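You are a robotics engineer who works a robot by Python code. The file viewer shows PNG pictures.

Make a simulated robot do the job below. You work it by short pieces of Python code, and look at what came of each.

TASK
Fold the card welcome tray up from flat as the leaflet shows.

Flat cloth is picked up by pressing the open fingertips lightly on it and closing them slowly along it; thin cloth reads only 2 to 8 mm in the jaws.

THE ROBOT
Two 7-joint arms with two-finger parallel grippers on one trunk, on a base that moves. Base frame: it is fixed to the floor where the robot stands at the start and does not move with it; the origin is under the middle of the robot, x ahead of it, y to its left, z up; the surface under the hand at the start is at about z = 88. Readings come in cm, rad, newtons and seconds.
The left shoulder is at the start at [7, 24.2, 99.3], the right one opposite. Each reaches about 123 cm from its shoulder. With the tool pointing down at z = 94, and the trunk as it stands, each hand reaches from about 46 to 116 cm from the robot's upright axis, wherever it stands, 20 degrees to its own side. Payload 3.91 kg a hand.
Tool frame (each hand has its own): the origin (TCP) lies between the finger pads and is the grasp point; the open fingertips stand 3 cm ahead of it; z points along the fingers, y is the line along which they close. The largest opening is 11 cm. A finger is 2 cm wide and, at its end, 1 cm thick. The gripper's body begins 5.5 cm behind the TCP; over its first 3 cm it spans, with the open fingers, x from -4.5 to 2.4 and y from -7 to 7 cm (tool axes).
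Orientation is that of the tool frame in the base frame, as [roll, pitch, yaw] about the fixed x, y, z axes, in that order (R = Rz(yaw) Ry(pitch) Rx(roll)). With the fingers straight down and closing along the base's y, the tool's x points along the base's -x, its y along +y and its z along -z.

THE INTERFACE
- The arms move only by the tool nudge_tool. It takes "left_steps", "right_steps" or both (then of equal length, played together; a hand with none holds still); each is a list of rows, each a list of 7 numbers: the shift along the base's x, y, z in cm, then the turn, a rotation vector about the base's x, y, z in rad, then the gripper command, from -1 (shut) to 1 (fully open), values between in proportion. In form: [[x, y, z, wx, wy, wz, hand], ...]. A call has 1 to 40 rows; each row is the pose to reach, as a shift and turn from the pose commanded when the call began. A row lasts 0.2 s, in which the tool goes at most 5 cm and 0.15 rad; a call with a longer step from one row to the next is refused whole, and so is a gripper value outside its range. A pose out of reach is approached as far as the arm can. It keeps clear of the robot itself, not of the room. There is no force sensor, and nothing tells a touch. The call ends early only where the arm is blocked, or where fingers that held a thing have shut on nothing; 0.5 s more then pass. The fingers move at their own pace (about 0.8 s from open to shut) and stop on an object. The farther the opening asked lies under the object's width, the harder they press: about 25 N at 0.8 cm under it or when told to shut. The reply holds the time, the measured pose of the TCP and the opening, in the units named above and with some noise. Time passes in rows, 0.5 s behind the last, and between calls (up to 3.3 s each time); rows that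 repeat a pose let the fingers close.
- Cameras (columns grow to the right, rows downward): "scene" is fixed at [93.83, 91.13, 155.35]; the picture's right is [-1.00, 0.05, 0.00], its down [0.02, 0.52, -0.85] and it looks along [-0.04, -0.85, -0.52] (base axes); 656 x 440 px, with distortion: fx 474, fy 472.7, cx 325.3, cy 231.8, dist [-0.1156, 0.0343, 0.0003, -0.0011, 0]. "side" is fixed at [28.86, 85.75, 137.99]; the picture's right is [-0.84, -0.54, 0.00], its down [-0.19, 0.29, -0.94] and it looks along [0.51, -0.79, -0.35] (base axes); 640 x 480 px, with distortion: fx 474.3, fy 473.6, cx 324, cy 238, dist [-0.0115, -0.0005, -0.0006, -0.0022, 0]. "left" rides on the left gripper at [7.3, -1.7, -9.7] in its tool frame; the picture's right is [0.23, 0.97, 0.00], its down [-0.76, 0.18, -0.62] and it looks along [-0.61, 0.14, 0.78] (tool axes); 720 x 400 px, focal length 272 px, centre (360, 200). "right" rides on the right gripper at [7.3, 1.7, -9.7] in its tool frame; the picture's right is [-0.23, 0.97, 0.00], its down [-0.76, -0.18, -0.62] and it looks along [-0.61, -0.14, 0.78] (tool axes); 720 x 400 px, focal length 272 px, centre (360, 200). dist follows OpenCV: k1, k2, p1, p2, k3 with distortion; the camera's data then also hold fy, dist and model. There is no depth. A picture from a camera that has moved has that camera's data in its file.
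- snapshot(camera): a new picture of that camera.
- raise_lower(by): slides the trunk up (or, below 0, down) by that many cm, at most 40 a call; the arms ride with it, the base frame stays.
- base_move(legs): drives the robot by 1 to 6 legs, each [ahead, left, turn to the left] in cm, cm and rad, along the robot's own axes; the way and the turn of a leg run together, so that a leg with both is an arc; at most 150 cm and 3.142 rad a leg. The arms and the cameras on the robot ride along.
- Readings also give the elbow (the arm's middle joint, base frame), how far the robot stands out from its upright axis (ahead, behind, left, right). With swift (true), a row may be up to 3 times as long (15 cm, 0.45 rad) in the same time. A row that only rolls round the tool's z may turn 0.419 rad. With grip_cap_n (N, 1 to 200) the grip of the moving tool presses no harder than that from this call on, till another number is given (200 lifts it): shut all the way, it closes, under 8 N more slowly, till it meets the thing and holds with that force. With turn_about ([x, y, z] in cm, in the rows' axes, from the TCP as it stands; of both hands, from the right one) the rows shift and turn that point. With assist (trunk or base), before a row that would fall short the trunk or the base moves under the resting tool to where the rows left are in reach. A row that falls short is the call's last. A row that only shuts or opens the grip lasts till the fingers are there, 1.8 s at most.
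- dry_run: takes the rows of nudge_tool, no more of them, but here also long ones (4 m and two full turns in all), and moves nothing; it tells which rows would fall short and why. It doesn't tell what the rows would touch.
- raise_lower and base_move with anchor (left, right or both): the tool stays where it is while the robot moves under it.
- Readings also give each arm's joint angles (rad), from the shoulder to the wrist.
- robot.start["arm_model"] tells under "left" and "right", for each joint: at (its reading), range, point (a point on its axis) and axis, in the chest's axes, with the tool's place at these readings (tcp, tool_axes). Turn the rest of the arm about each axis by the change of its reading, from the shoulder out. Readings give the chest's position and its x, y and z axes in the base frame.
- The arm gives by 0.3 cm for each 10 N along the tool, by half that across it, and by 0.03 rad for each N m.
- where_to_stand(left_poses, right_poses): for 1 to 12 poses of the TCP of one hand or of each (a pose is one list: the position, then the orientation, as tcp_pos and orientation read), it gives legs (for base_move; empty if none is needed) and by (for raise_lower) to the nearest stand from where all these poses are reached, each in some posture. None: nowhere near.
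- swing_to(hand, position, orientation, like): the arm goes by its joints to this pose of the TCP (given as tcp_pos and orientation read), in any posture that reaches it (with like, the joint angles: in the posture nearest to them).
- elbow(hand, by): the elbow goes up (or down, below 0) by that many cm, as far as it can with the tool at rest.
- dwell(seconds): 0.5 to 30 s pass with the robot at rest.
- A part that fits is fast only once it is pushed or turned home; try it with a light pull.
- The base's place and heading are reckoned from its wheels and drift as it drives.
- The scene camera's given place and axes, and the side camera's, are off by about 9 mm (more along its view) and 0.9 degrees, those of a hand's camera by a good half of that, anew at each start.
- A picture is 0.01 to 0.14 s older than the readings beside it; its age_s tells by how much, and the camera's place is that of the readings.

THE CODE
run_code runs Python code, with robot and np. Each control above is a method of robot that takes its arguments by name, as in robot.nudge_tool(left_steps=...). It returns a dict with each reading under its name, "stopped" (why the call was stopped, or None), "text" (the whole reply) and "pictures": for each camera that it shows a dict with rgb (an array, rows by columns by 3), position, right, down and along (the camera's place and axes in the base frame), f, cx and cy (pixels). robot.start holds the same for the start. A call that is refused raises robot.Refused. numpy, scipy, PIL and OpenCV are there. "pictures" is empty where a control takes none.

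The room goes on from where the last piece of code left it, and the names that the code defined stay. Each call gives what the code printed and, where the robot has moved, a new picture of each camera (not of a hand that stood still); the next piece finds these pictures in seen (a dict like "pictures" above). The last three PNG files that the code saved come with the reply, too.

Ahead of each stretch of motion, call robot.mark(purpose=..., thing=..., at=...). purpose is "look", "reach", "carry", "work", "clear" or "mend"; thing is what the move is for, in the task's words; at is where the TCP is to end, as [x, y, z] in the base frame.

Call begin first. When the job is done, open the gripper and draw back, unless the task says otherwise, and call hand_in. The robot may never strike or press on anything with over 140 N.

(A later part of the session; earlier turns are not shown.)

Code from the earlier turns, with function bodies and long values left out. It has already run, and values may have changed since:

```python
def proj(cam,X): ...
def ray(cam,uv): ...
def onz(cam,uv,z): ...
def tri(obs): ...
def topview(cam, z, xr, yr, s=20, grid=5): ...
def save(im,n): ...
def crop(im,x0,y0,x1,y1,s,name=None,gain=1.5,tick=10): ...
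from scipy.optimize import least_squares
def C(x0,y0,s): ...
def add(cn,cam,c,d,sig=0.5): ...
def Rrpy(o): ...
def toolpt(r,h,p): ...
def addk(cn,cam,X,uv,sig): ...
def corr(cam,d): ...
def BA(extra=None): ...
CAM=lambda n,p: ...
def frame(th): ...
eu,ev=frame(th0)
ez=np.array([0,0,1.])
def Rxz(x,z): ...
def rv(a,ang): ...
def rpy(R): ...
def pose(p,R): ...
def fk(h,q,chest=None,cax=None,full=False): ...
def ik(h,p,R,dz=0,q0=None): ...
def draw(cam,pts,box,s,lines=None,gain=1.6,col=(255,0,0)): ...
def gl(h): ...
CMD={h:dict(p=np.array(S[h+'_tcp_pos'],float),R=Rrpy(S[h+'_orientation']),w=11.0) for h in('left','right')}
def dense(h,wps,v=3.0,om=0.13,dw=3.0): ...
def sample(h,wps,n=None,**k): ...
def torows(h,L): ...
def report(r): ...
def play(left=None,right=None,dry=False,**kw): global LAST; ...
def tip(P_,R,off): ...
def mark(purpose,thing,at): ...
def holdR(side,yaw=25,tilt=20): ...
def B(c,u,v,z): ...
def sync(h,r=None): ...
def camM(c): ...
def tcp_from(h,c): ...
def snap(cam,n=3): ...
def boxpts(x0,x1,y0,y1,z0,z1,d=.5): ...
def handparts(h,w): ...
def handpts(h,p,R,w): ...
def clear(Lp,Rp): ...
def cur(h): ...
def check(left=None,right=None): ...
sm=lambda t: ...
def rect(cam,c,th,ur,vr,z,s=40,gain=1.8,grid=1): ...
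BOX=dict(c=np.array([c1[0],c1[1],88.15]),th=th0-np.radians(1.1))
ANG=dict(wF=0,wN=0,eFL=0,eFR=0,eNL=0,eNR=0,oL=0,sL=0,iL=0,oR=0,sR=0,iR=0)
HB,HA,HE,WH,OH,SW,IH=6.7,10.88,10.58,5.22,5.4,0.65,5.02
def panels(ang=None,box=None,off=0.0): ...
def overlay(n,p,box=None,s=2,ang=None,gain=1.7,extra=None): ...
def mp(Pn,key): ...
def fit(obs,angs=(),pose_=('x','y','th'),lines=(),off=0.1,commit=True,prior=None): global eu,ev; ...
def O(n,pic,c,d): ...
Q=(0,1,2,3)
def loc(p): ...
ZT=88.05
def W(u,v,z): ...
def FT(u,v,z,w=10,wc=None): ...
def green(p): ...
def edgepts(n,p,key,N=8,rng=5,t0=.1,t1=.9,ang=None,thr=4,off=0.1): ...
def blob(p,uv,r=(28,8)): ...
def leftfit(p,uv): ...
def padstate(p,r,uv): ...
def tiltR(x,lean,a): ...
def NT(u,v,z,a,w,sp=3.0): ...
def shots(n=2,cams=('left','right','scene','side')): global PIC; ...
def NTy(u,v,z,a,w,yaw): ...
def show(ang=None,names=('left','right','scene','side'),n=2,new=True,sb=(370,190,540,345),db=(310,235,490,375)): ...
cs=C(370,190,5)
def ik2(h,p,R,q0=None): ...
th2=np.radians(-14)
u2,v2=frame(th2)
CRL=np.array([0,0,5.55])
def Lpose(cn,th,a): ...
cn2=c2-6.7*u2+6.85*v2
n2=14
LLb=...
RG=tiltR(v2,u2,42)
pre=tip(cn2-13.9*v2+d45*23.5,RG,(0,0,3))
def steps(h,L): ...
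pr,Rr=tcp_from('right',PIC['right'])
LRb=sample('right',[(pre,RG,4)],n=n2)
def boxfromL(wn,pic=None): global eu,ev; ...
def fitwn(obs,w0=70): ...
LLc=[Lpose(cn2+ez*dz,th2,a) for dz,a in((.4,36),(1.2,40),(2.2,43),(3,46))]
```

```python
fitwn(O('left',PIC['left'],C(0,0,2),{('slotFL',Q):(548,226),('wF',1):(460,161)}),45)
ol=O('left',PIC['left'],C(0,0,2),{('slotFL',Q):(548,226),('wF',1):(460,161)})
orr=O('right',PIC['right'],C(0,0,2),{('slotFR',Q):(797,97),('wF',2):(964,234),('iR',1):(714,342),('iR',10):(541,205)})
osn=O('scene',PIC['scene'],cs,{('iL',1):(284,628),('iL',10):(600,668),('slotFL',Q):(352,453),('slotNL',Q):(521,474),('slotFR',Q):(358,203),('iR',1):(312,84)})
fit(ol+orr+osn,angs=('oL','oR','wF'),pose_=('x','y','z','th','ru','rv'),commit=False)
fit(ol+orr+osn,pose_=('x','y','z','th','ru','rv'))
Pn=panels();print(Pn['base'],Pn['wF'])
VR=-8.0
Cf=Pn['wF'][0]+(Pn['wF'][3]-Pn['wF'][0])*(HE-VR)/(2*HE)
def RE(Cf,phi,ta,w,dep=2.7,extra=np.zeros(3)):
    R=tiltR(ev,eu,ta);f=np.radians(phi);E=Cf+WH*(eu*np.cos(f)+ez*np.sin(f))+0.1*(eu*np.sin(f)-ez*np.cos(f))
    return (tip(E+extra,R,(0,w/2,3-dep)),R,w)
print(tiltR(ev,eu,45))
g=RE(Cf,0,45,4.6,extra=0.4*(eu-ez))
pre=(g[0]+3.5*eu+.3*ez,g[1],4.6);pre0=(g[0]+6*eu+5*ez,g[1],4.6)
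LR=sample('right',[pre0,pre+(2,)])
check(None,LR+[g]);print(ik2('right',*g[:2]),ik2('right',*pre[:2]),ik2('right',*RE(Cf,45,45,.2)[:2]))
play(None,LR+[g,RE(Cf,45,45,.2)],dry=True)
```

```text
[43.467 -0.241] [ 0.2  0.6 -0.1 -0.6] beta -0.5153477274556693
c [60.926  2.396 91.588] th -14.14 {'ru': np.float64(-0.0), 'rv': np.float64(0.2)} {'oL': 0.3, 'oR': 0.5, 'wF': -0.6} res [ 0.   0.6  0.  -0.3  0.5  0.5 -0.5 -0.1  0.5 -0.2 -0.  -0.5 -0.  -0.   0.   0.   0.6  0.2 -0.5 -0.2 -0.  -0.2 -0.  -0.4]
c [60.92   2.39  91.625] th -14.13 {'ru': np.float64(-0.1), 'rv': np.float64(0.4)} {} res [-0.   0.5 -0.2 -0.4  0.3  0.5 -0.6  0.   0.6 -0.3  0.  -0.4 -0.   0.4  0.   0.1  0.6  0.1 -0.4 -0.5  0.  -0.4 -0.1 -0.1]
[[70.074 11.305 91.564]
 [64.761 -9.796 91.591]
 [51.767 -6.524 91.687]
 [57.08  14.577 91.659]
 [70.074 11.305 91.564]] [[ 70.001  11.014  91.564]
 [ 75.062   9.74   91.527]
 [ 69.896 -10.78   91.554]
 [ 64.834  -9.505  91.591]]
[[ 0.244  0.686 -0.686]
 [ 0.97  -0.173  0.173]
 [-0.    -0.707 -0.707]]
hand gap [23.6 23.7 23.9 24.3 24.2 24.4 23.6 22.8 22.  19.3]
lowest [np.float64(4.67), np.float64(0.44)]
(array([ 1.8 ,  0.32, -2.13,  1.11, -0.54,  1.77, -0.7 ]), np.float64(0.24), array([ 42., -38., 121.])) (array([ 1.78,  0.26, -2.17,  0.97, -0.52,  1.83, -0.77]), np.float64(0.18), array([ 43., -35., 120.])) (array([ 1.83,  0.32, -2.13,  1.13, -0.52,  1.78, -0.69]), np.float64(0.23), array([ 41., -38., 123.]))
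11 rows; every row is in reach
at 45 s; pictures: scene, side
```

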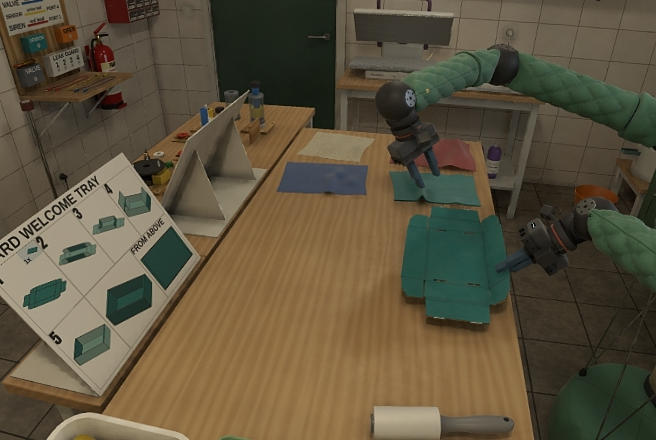

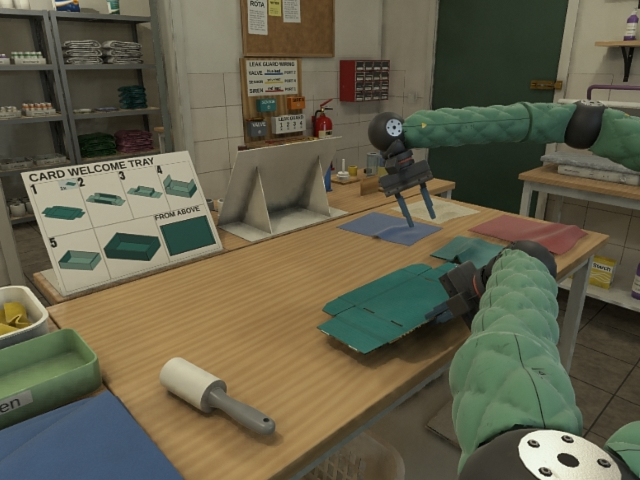

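```python
out=(eu-ez)/2**.5
g=RE(Cf,0,45,4.6,dep=2.3,extra=0.6*out)
pre=RE(Cf,0,45,4.6,dep=-3,extra=1.5*out)
LR=sample('right',[pre,g+(1.8,)])
check(None,LR);print(steps('right',LR))
mark('reach','far long wall of the tray',g[0])
r19=play(None,LR)
show()
pr,Rr=tcp_from('right',PIC['right']);print(pr-CMD['right']['p'])
```

```text
hand gap [23.4 23.4 23.5 23.4 23.1 23.1 21.8 20.6 19.5]
lowest [np.float64(4.67), np.float64(0.7)]
(np.float64(2.155789356726757), np.float64(0.1277772257547132))
left [52.23, 11.78, 95.57] err(u,v,z) [-0.06  0.03  0.06] rot [-0.002 -0.001  0.001] w 0.24 q [ 1.64  0.88 -1.7   2.32 -2.38  1.24 -0.21] elb [ 27.  64. 114.]
right [69.72, -8.03, 93.12] err(u,v,z) [-0.14  0.04 -0.06] rot [-0.002 -0.003  0.006] w 4.65 q [ 1.69  0.36 -1.88  1.1  -0.72  1.84 -0.61] elb [ 42. -40. 117.]
t 47.4 stopped None
[0.059 0.17  0.001]
at 47 s; pictures: scene, right, side, a.png, b.png
```

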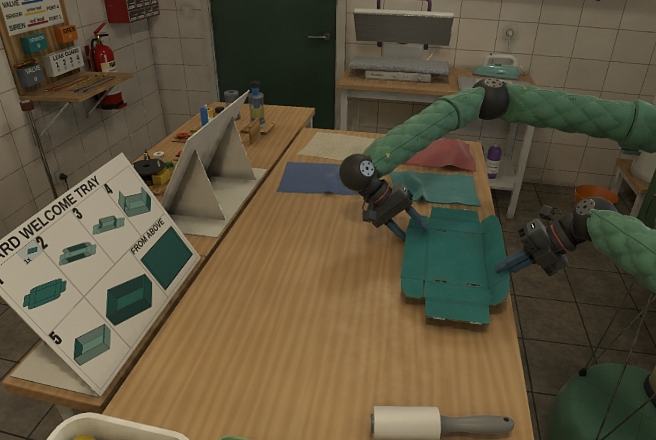

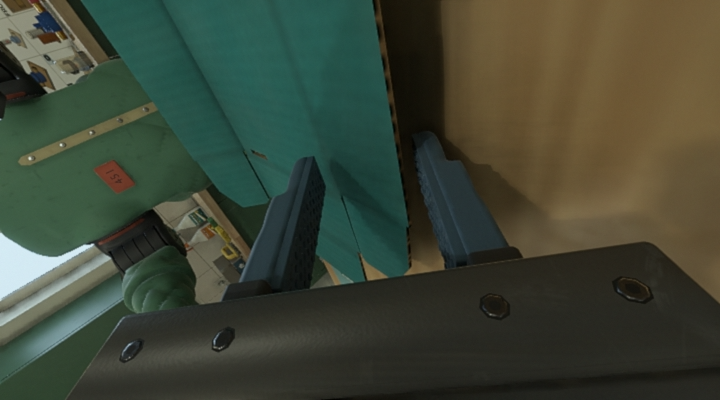

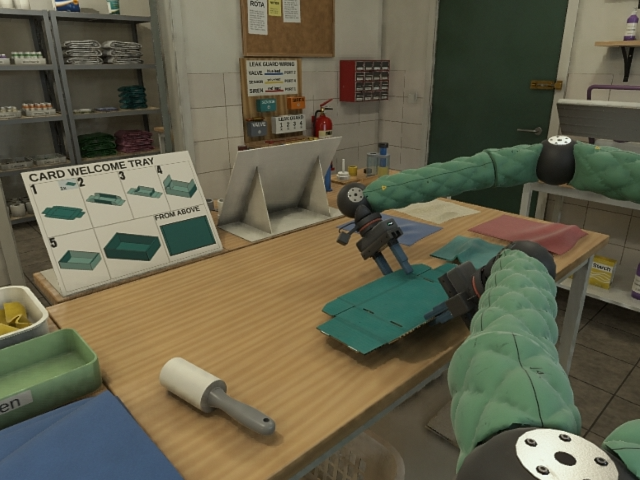

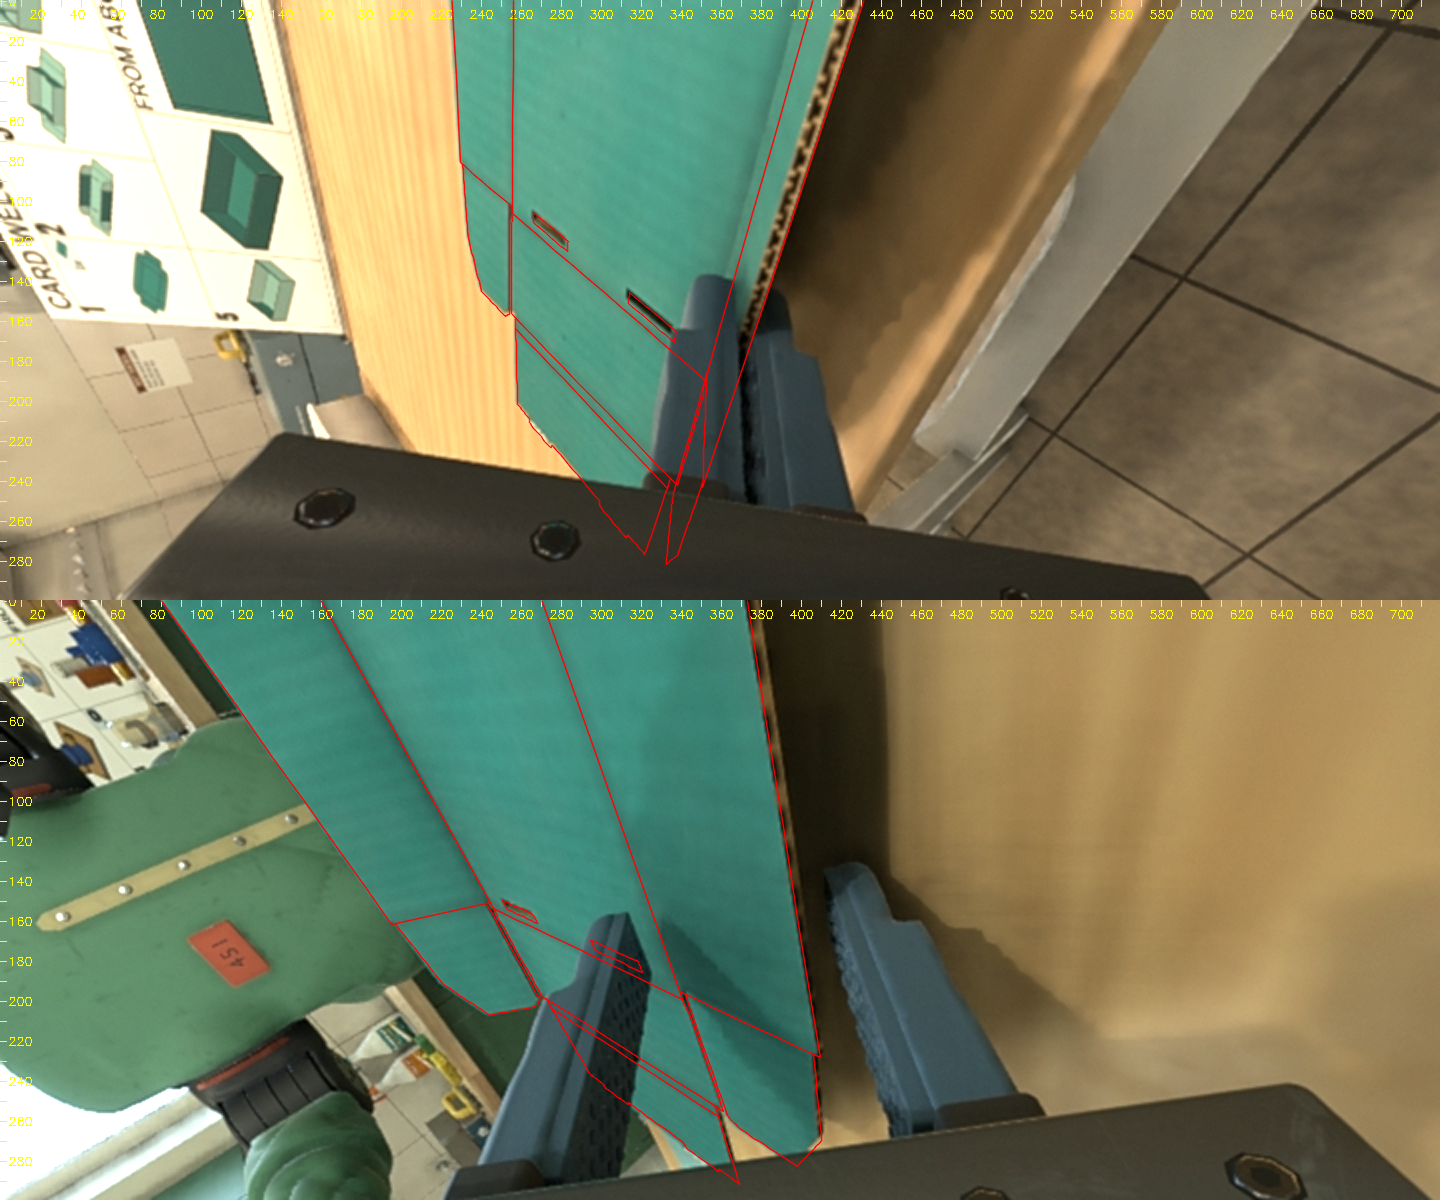

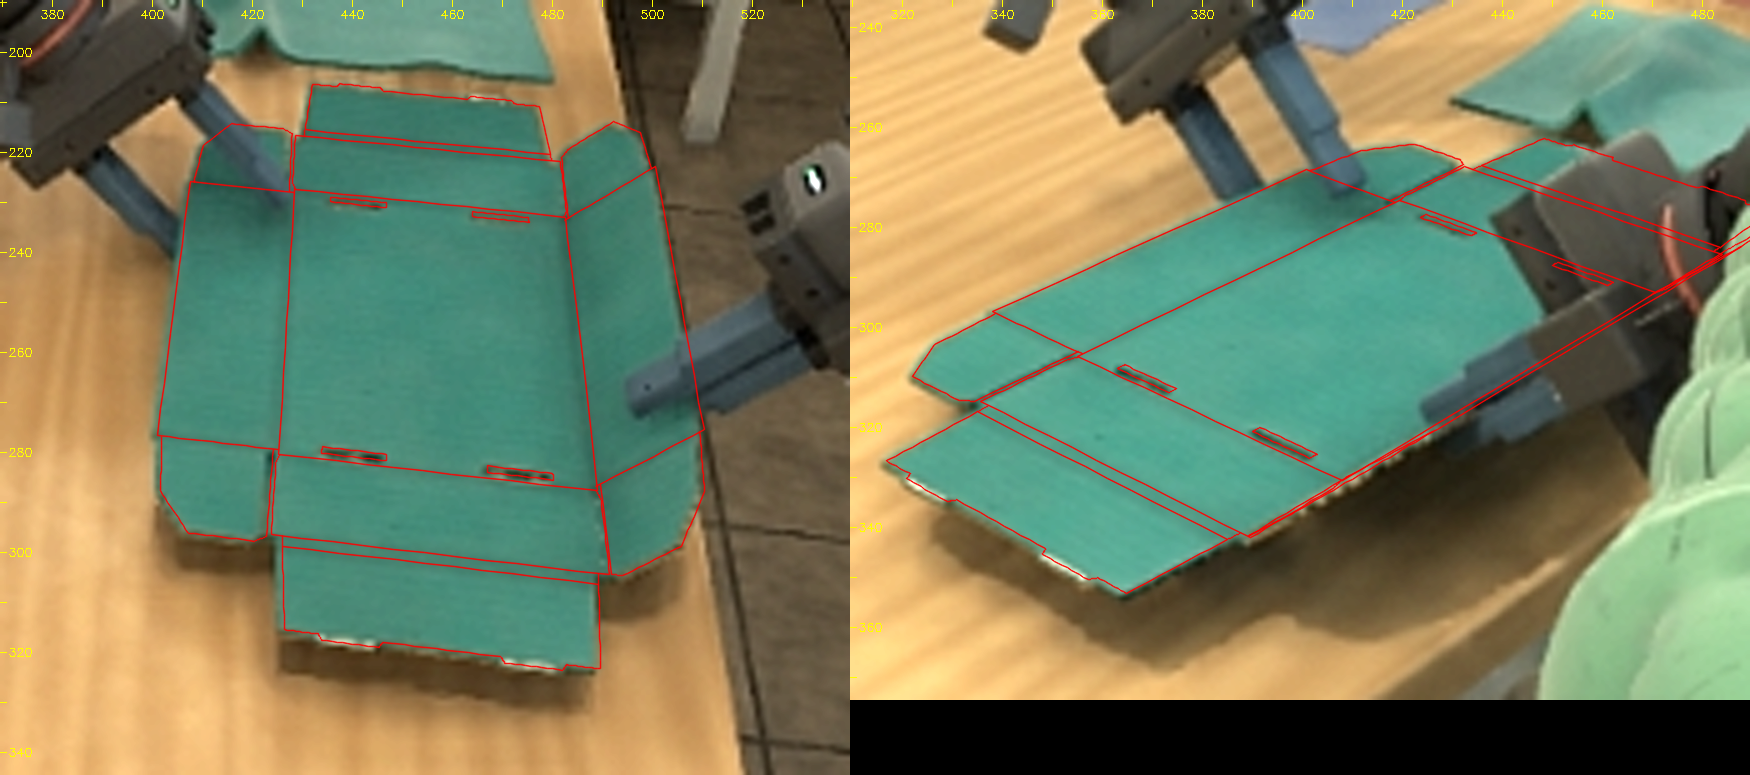

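```python
seq=[(0,3.2,0),(6,2.55,.1),(14,1.95,.5),(23,1.35,1.1),(33,0,1.8),(42,0,2.5),(45,0,3.0)]
LR=[];LL=[]
for phi,w,dz in seq:
    wg=max(w,2.7*np.tan(np.radians(45-phi))+.24) if w==0 else w
    p,R,_=RE(Cf-dz*ez,phi,45,wg);LR.append((p,R,w));LL.append((CMD['left']['p']-dz*ez,CMD['left']['R'],0))
check(LL,LR);print(steps('right',LR))
mark('work','far long wall of the tray',LR[-1][0])
r20=play(LL,LR,grip_cap_n=200)
BOX['c'][2]-=3;ANG['wF']=45;show()
```

```text
hand gap [19.8 20.1 20.3 20.5 20.7 20.4 20.3]
lowest [np.float64(1.67), np.float64(0.84)]
(np.float64(0.4123105625617728), np.float64(2.865094307680599e-16))
left [52.09, 11.79, 92.37] err(u,v,z) [-0.2   0.01 -0.14] rot [ 0.005  0.008 -0.003] w 0.24 q [ 1.6   0.88 -1.72  2.31 -2.44  1.23 -0.2 ] elb [ 27.  64. 112.]
right [69.38, -7.94, 92.38] err(u,v,z) [ 0.14  0.05 -0.13] rot [-0.002  0.01   0.007] w 0.66 q [ 1.69  0.37 -1.9   1.12 -0.71  1.83 -0.61] elb [ 42. -40. 116.]
t 49.1 stopped None
at 49 s; pictures: scene, right, left, side, a.png, b.png
```

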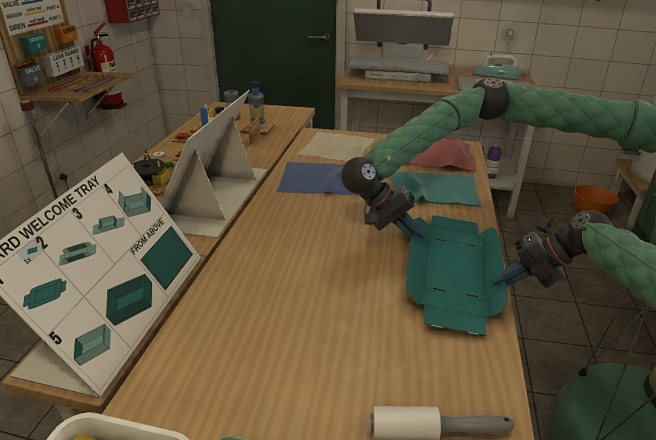

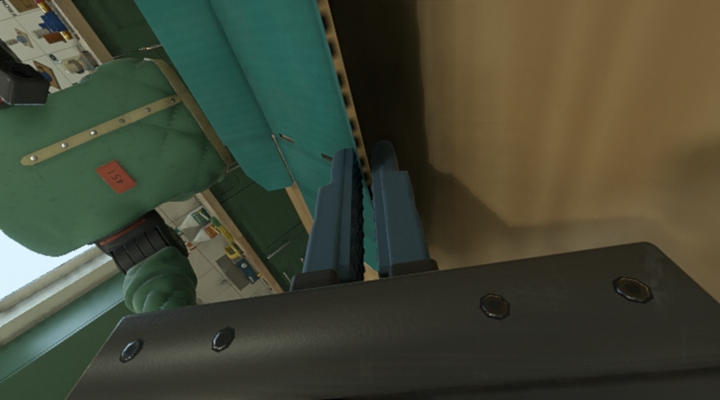

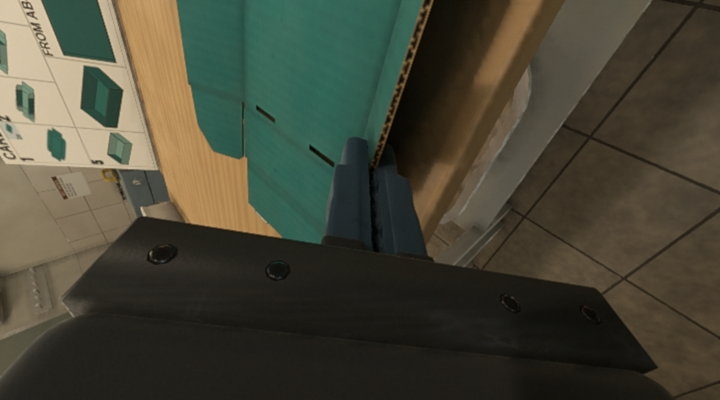

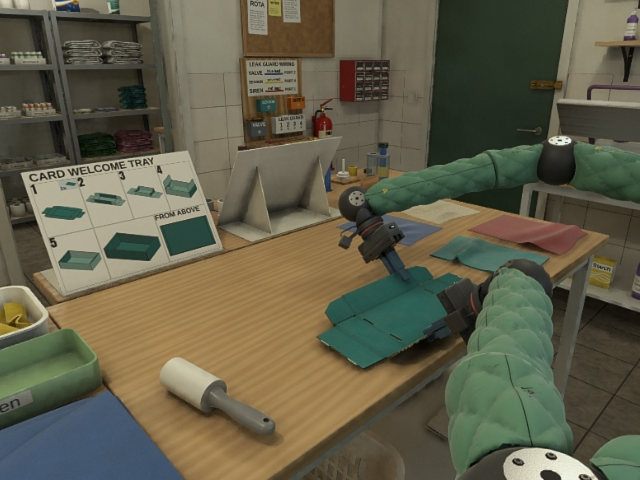

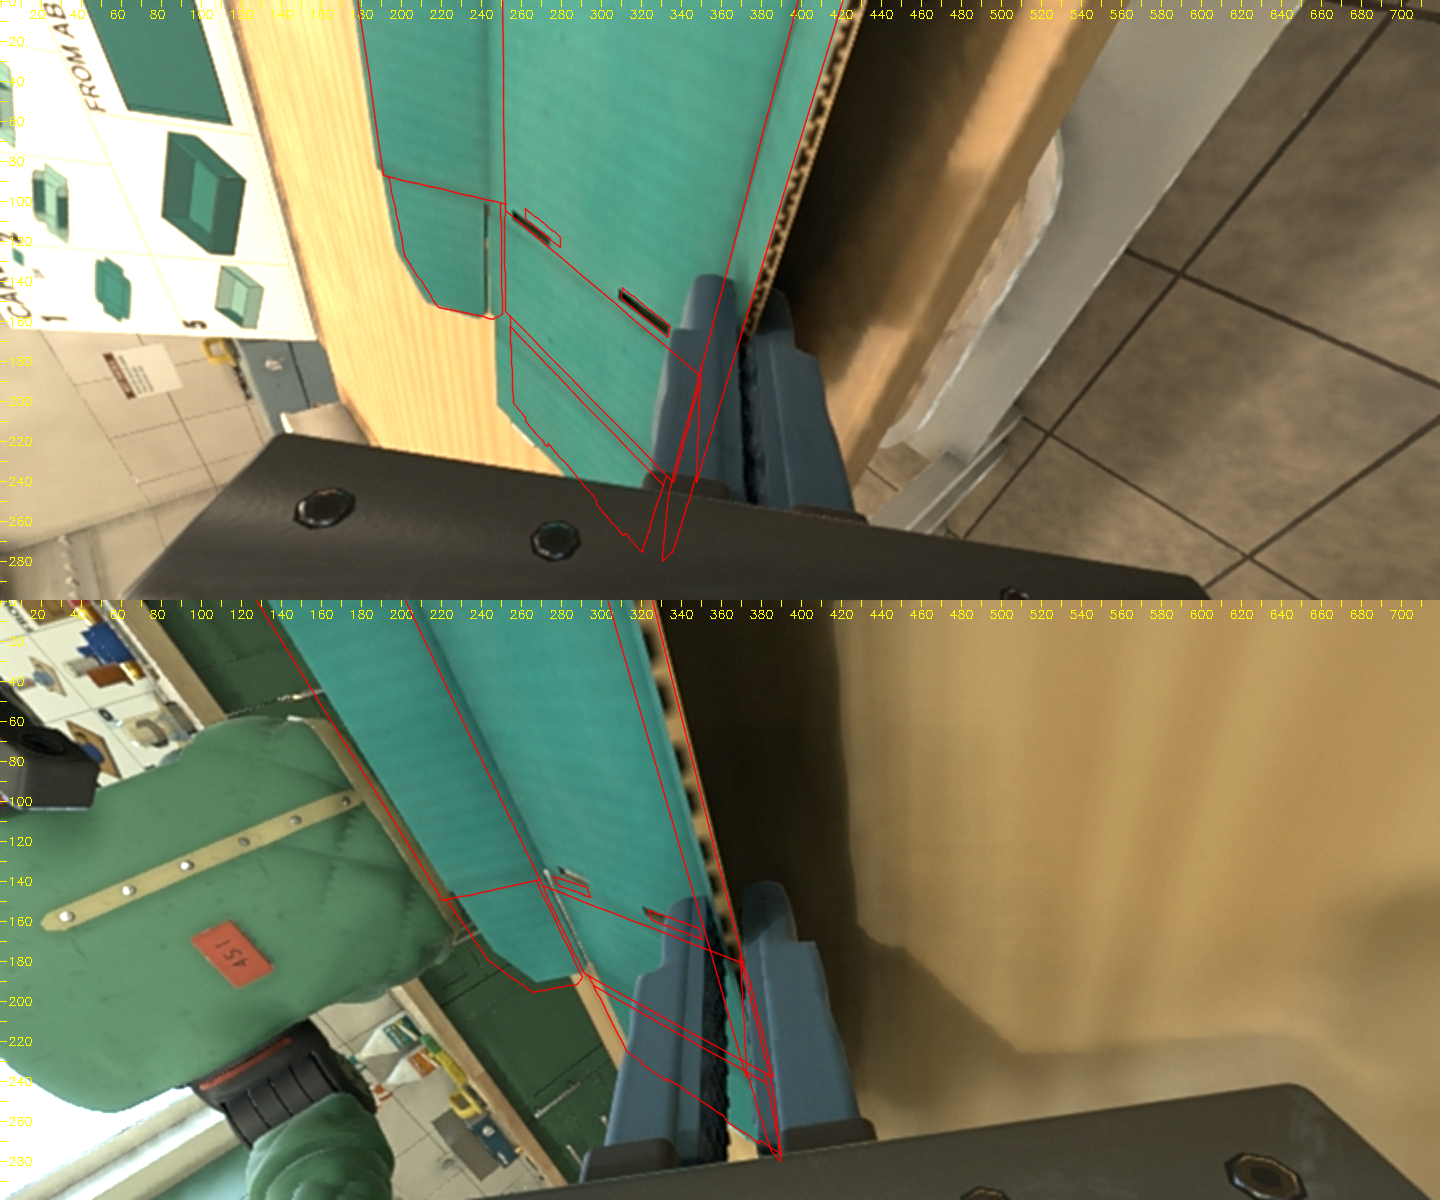

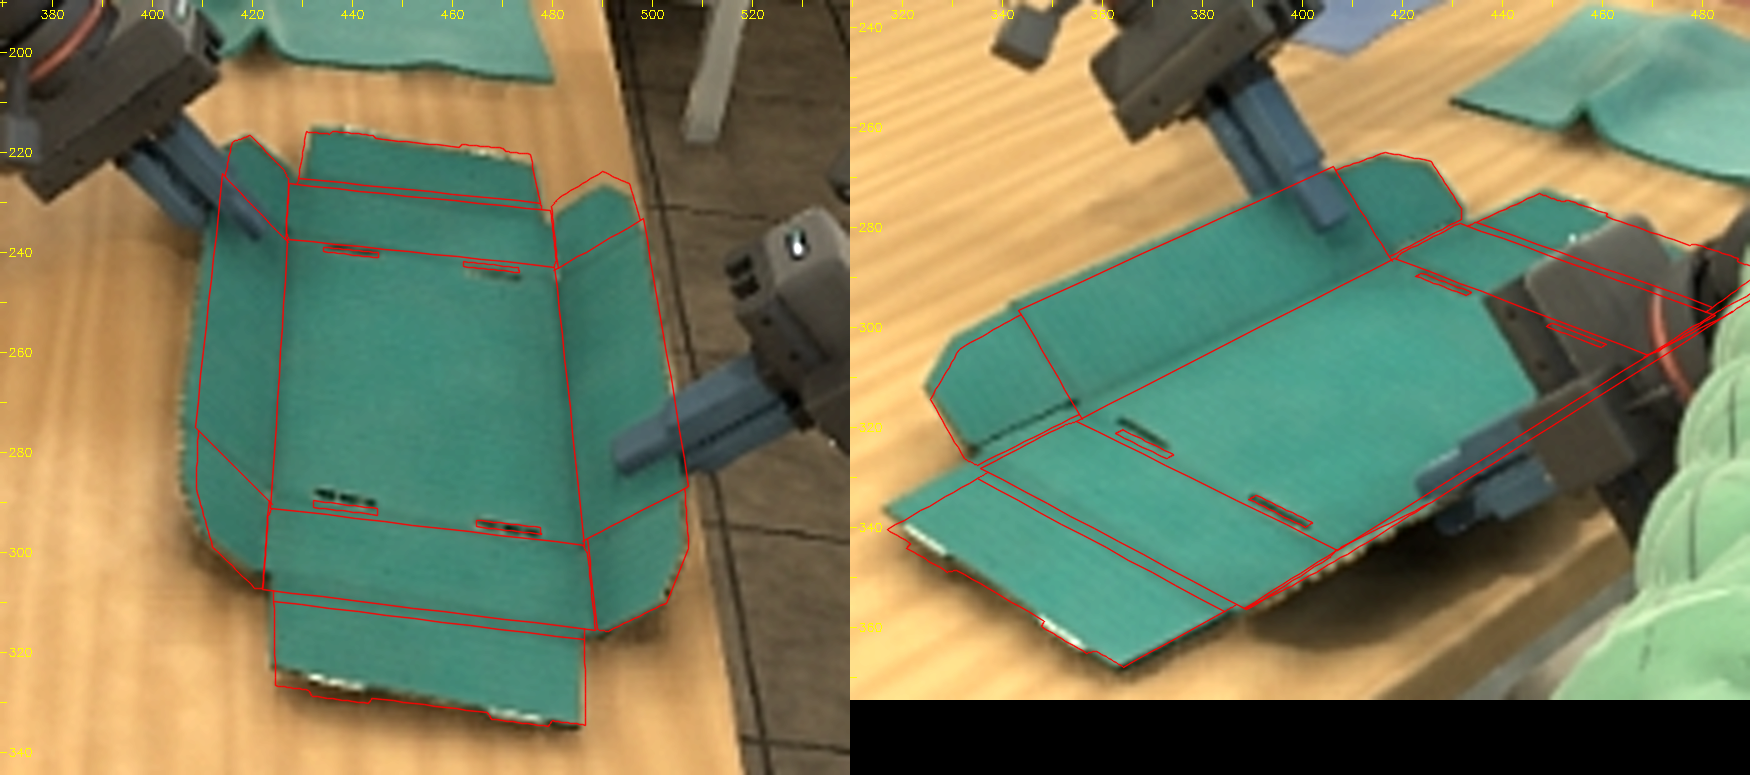

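```python
ol=O('left',PIC['left'],C(0,0,2),{('slotFL',Q):(531,228),('slotNL',Q):(644,311),('wF',1):(379,171)})
orr=O('right',PIC['right'],C(0,0,2),{('slotNR',Q):(572,277),('wN',2):(446,287),('eNR',3):(536,382)})
osn=O('scene',PIC['scene'],cs,{('iL',1):(272,666),('iL',10):(581,727),('slotFL',Q):(346,497),('slotNL',Q):(508,528),('slotFR',Q):(352,251),('slotNR',Q):(495,275),('iR',1):(308,130)})
cd=C(310,235,5)
osd=O('side',PIC['side'],cd,{('iL',1):(34,508),('iL',10):(272,662),('slotFL',Q):(295,434),('slotNL',Q):(425,512)})
ll=O('right',PIC['right'],C(0,0,2),[(('wF',1,2),(634,2)),(('wF',1,2),(705,290))])+O('left',PIC['left'],C(0,0,2),[(('wN',1,2),(848,2)),(('wN',1,2),(745,320))])
fit(ol+orr+osn+osd,angs=('wF','wN'),pose_=('x','y','z','th','ru','rv'),lines=ll)
Pn=panels();print(Pn['base'][:,2]-ZT)
def intool(h,Pts):
    p,R=tcp_from(h,PIC[h]);return ((np.array(Pts)-p)@R).round(2)
print(intool('right',Pn['wF']));print(intool('left',Pn['wN']))
```

```text
c [60.851  2.5   88.708] th -14.86 {'ru': np.float64(0.9), 'rv': np.float64(-3.3)} {'wF': 32.8, 'wN': 49.1} res [ 0.1  0.4 -0.5  1.1 -1.3 -0.9  0.4  0.6  0.5  1.9  0.3  0.3  0.5  1.1  0.  -0.4 -0.1  0.8 -0.2  0.   1.1 -0.1 -0.3 -0.4  1.6  0.2 -0.1  0.2 -1.9
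  1.  -0.6 -0.2  0.8 -0.4 -0.8  1.6 -0.2  0.1]
[1.213 0.876 0.103 0.44  1.213]
[[18.47 -0.57  4.99]
 [18.36  0.18 -0.17]
 [-2.8   0.21  0.29]
 [-2.68 -0.54  5.46]]
[[-3.65 -0.06  5.59]
 [-3.65 -0.19  0.37]
 [17.51  0.13  0.37]
 [17.51  0.26  5.59]]
at 49 s; pictures: none, as the robot has not moved
```

```python
CRL=np.array([0,0,5.57]);CRR=np.array([0,0,5.45])
cnL=CMD['left']['p']+CMD['left']['R']@CRL;cnR=CMD['right']['p']+CMD['right']['R']@CRR
print((cnR-cnL)@u2,(cnR-cnL)@v2,cnL[2]-ZT,cnR[2]-ZT)
def Rpose(cn,th,a):
    u,v=frame(th);R=tiltR(v,u,a);return (tip(cn,R,CRR),R,0)
cL=cnL.copy();cR=cnR.copy();cL[2]=ZT+.2;cR[2]=ZT+.2
cR=cR+u2*(13.4-(cR-cL)@u2)
for aL in(25,15,10,0):
    print(aL,[round(clear(Lpose(cL,th2,aL),Rpose(cR,th2,a)),1).item() for a in(0,-10,-20,-30,-40,-45,-50,-54)])
print([round(handpts('right',*Rpose(cR,th2,a))[:,2].min()-ZT,2) for a in(-45,-50,-54)])
n=8
LL=[Lpose(cnL+(cL-cnL)*min(1,2*s),th2,46-26*s) for s in np.arange(1,n+1)/n]
LR=[Rpose(cnR+(cR-cnR)*min(1,2*s),th2,45-50*s) for s in np.arange(1,n+1)/n]
check(LL,LR)
mark('work','long walls of the tray',LR[-1][0])
r21=play(LL,LR)
BOX.update(c=np.array([*(cL+6.7*u2-6.83*v2)[:2],88.15]),th=th2,ru=0,rv=0);eu,ev=frame(th2);ANG.update(wF=95,wN=70);show()
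```

```text
13.351641969439735 -14.991072079381166 0.586106832590815 0.6012877009707296
25 [10.0, 7.7, 6.5, 3.0, 0.4, 0.1, 0.1, 0.2]
15 [7.4, 5.4, 3.9, 0.8, 0.2, 0.1, 0.1, 0.5]
10 [6.2, 4.4, 2.7, 0.3, 0.1, 0.1, 0.6, 1.3]
0 [3.9, 3.0, 1.4, 0.3, 0.1, 0.1, 0.3, 1.2]
[np.float64(1.25), np.float64(1.03), np.float64(0.86)]
hand gap [19.9 18.1 16.4 14.8 13.4 12.1  9.9  7.5]
lowest [np.float64(1.72), np.float64(1.8)]
left [54.37, 11.28, 93.46] err(u,v,z) [ 0.03  0.07 -0.02] rot [-0.009 -0.005 -0.004] w 0.24 q [ 1.69  0.79 -1.7   2.11 -1.85  1.32 -0.44] elb [ 31.  60. 116.]
right [65.02, -6.71, 93.67] err(u,v,z) [-0.11  0.18 -0.01] rot [-0.001  0.003  0.005] w 0.21 q [ 1.95  0.49 -2.05  1.7  -1.36  1.23 -0.22] elb [ 36. -47. 128.]
t 51.3 stopped None
at 51 s; pictures: scene, right, left, side, a.png, b.png
```

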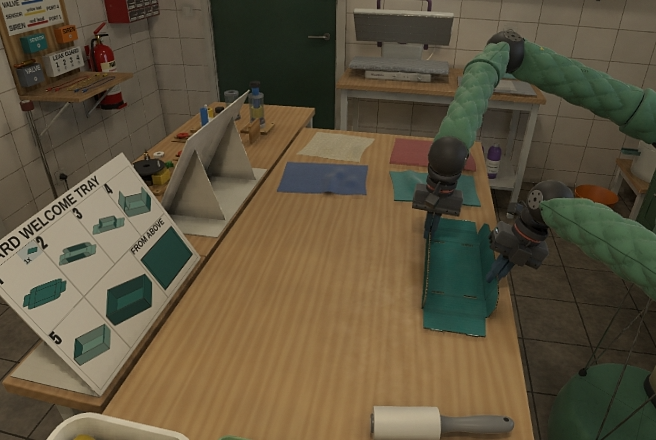

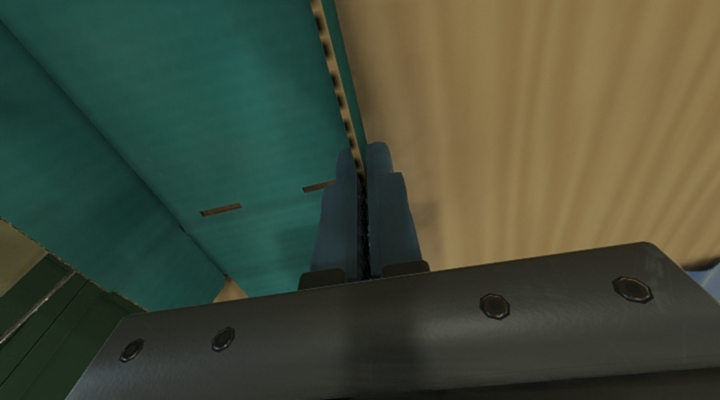

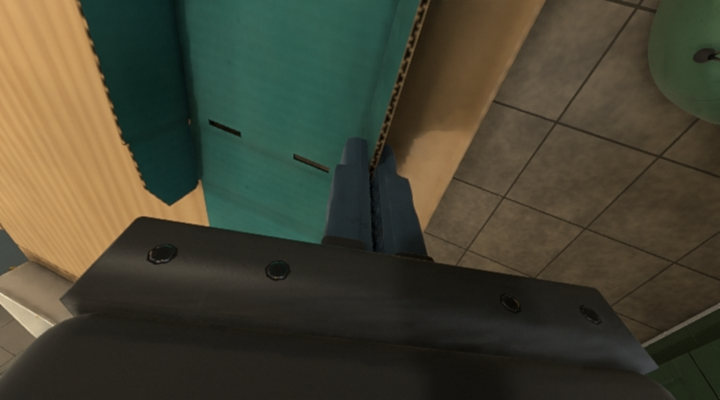

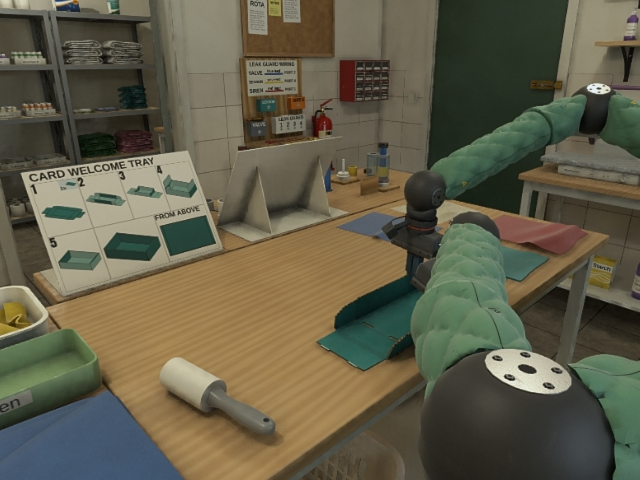

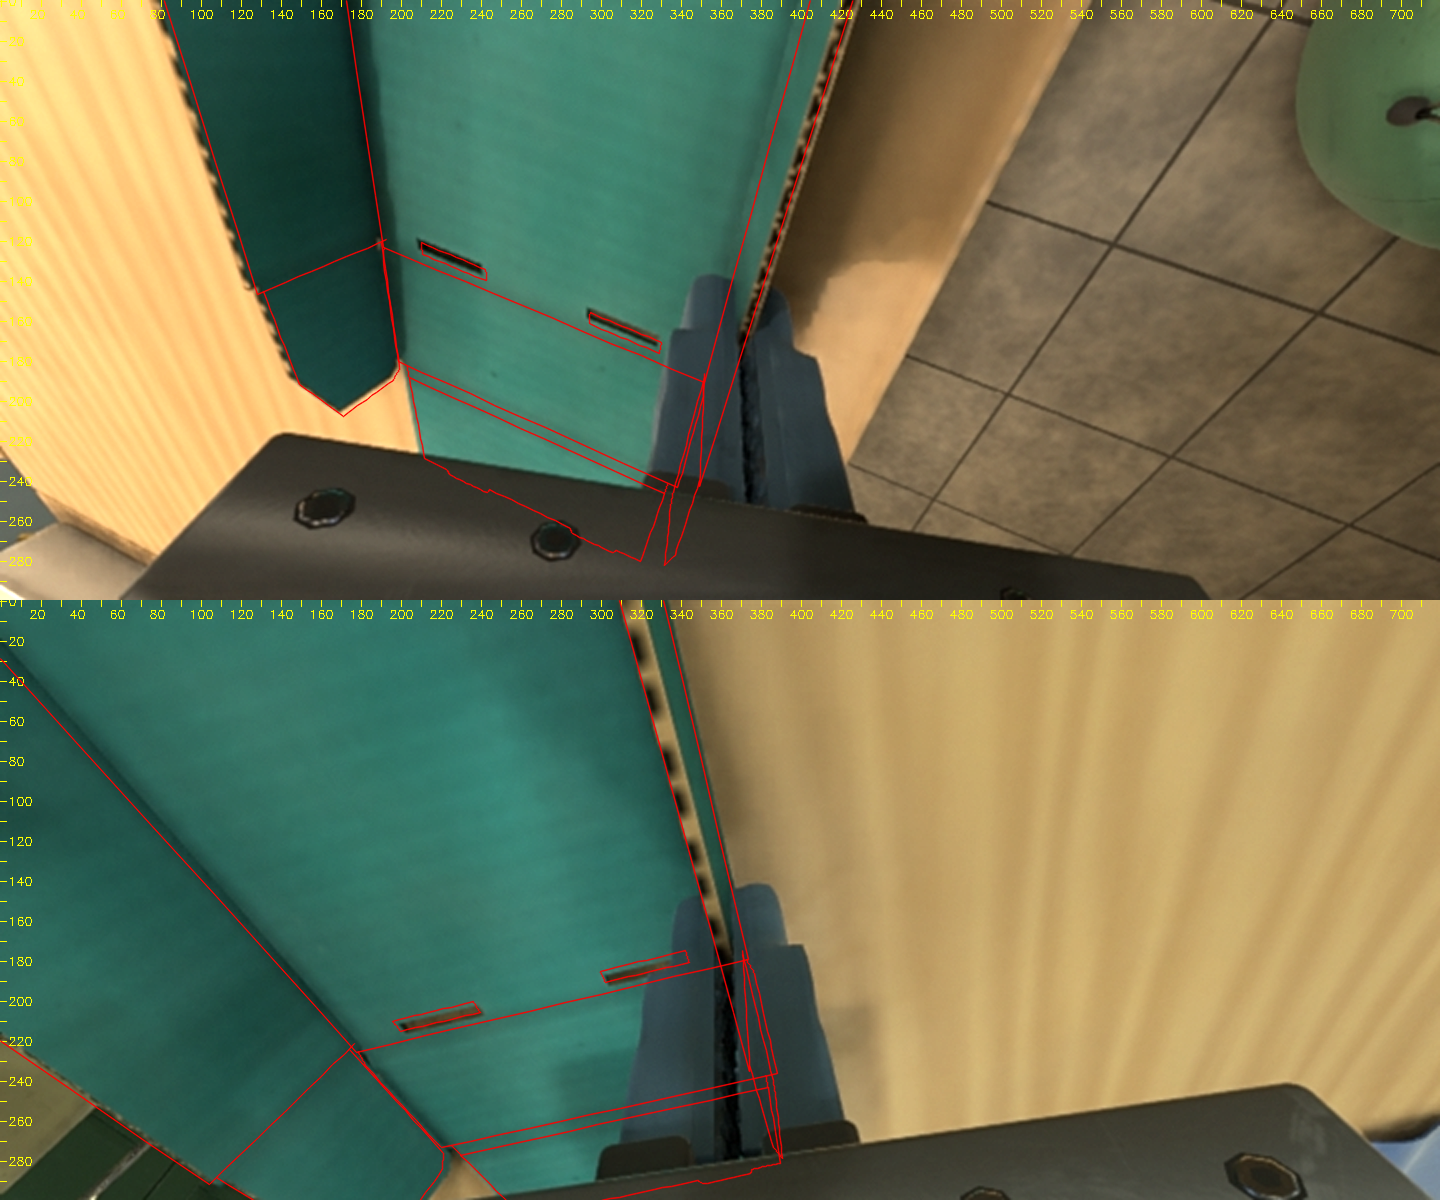

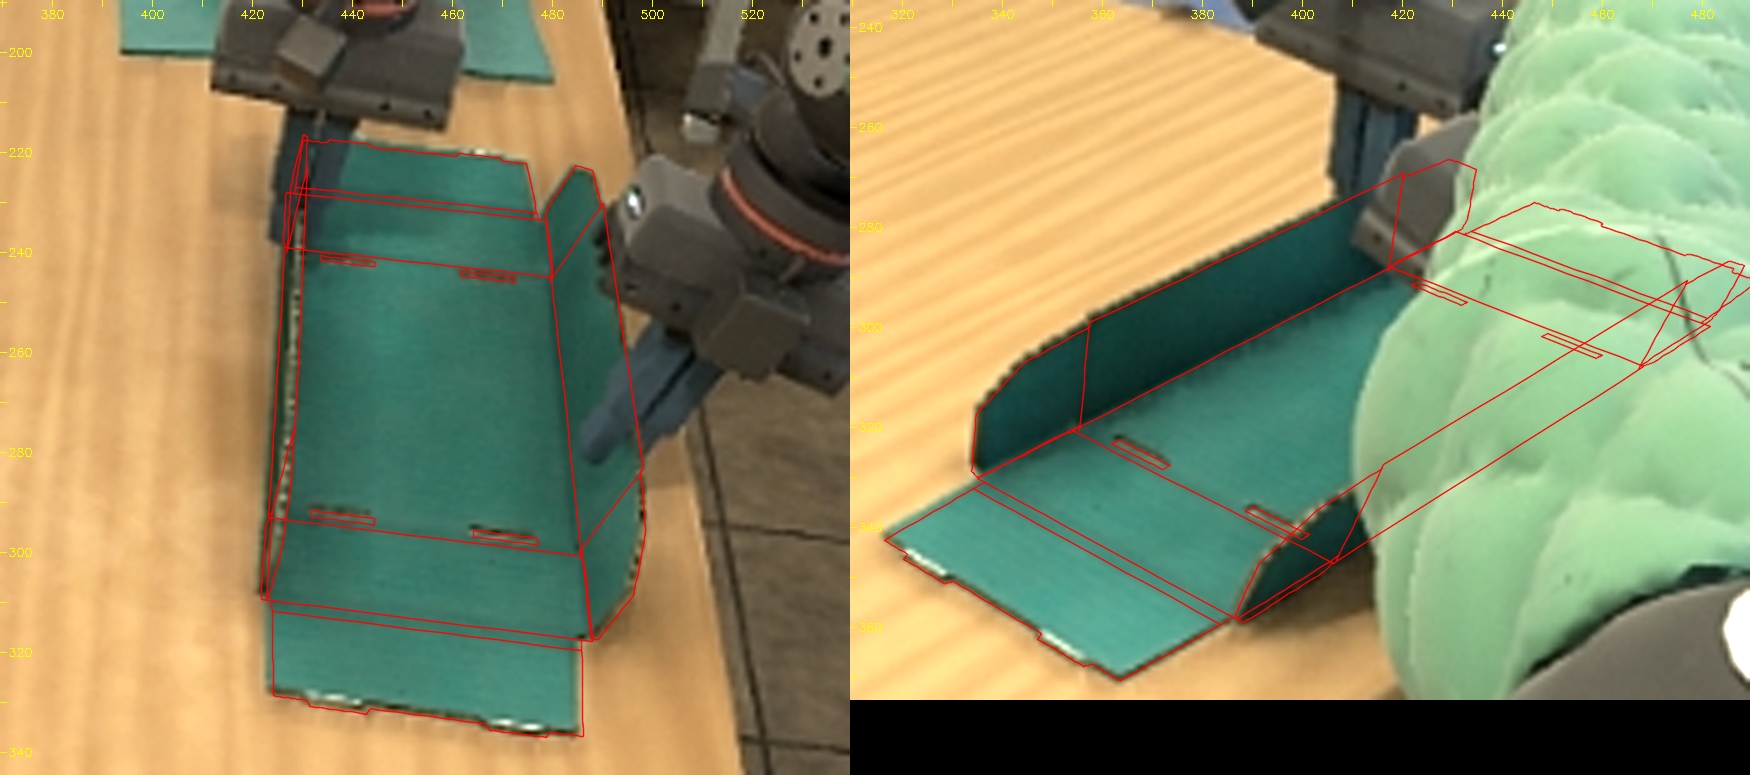

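```python
def wallpush(h,su,v,ang,r,w,ta=0):
    """outer pad tip on the wall's outer face"""
    a=np.radians(ang);P_=W(su*(HB+r*np.cos(a)+.11*np.sin(a)),v,.12+r*np.sin(a)-.11*np.cos(a))
    R=tiltR(ev if h=='right' else -ev,su*eu,ta);sg=np.sign(R[:,1]@eu*su)
    return (tip(P_,R,(0,sg*w/2,3)),R,w)
VR=loc(CMD['right']['p'])[1];print(VR)
LR=[wallpush('right',1,VR,*a) for a in[(98,2.5,1.4,-4),(105,2.7,2.4,-2),(114,2.9,3.2,0),(124,3.0,3.6,0),(134,3.0,3.6,0),(144,3.0,3.6,0),(151,3.0,3.6,0),(155,3.0,3.6,0)]]
check(None,LR);print(steps('right',LR))
mark('work','far long wall of the tray',LR[-1][0])
r22=play(None,LR)
ANG['wF']=155;show()
```

```text
-8.16
hand gap [7.  6.6 6.2 5.6 5.2 5.  4.9 4.8]
lowest [np.float64(2.28), np.float64(1.49)]
(np.float64(0.789043647110447), np.float64(0.03490658503988661))
left [54.08, 11.36, 93.48] err(u,v,z) [-0.27  0.07 -0.  ] rot [-0.006  0.007 -0.01 ] w 0.24 q [ 1.69  0.79 -1.7   2.11 -1.84  1.32 -0.46] elb [ 31.  60. 116.]
right [61.42, -5.89, 92.87] err(u,v,z) [0.2  0.1  0.33] rot [-0.007 -0.016 -0.001] w 3.76 q [ 1.94  0.51 -2.04  1.76 -1.32  1.25 -0.19] elb [ 36. -48. 128.]
t 53.1 stopped None
at 53 s; pictures: scene, right, side, a.png, b.png
```

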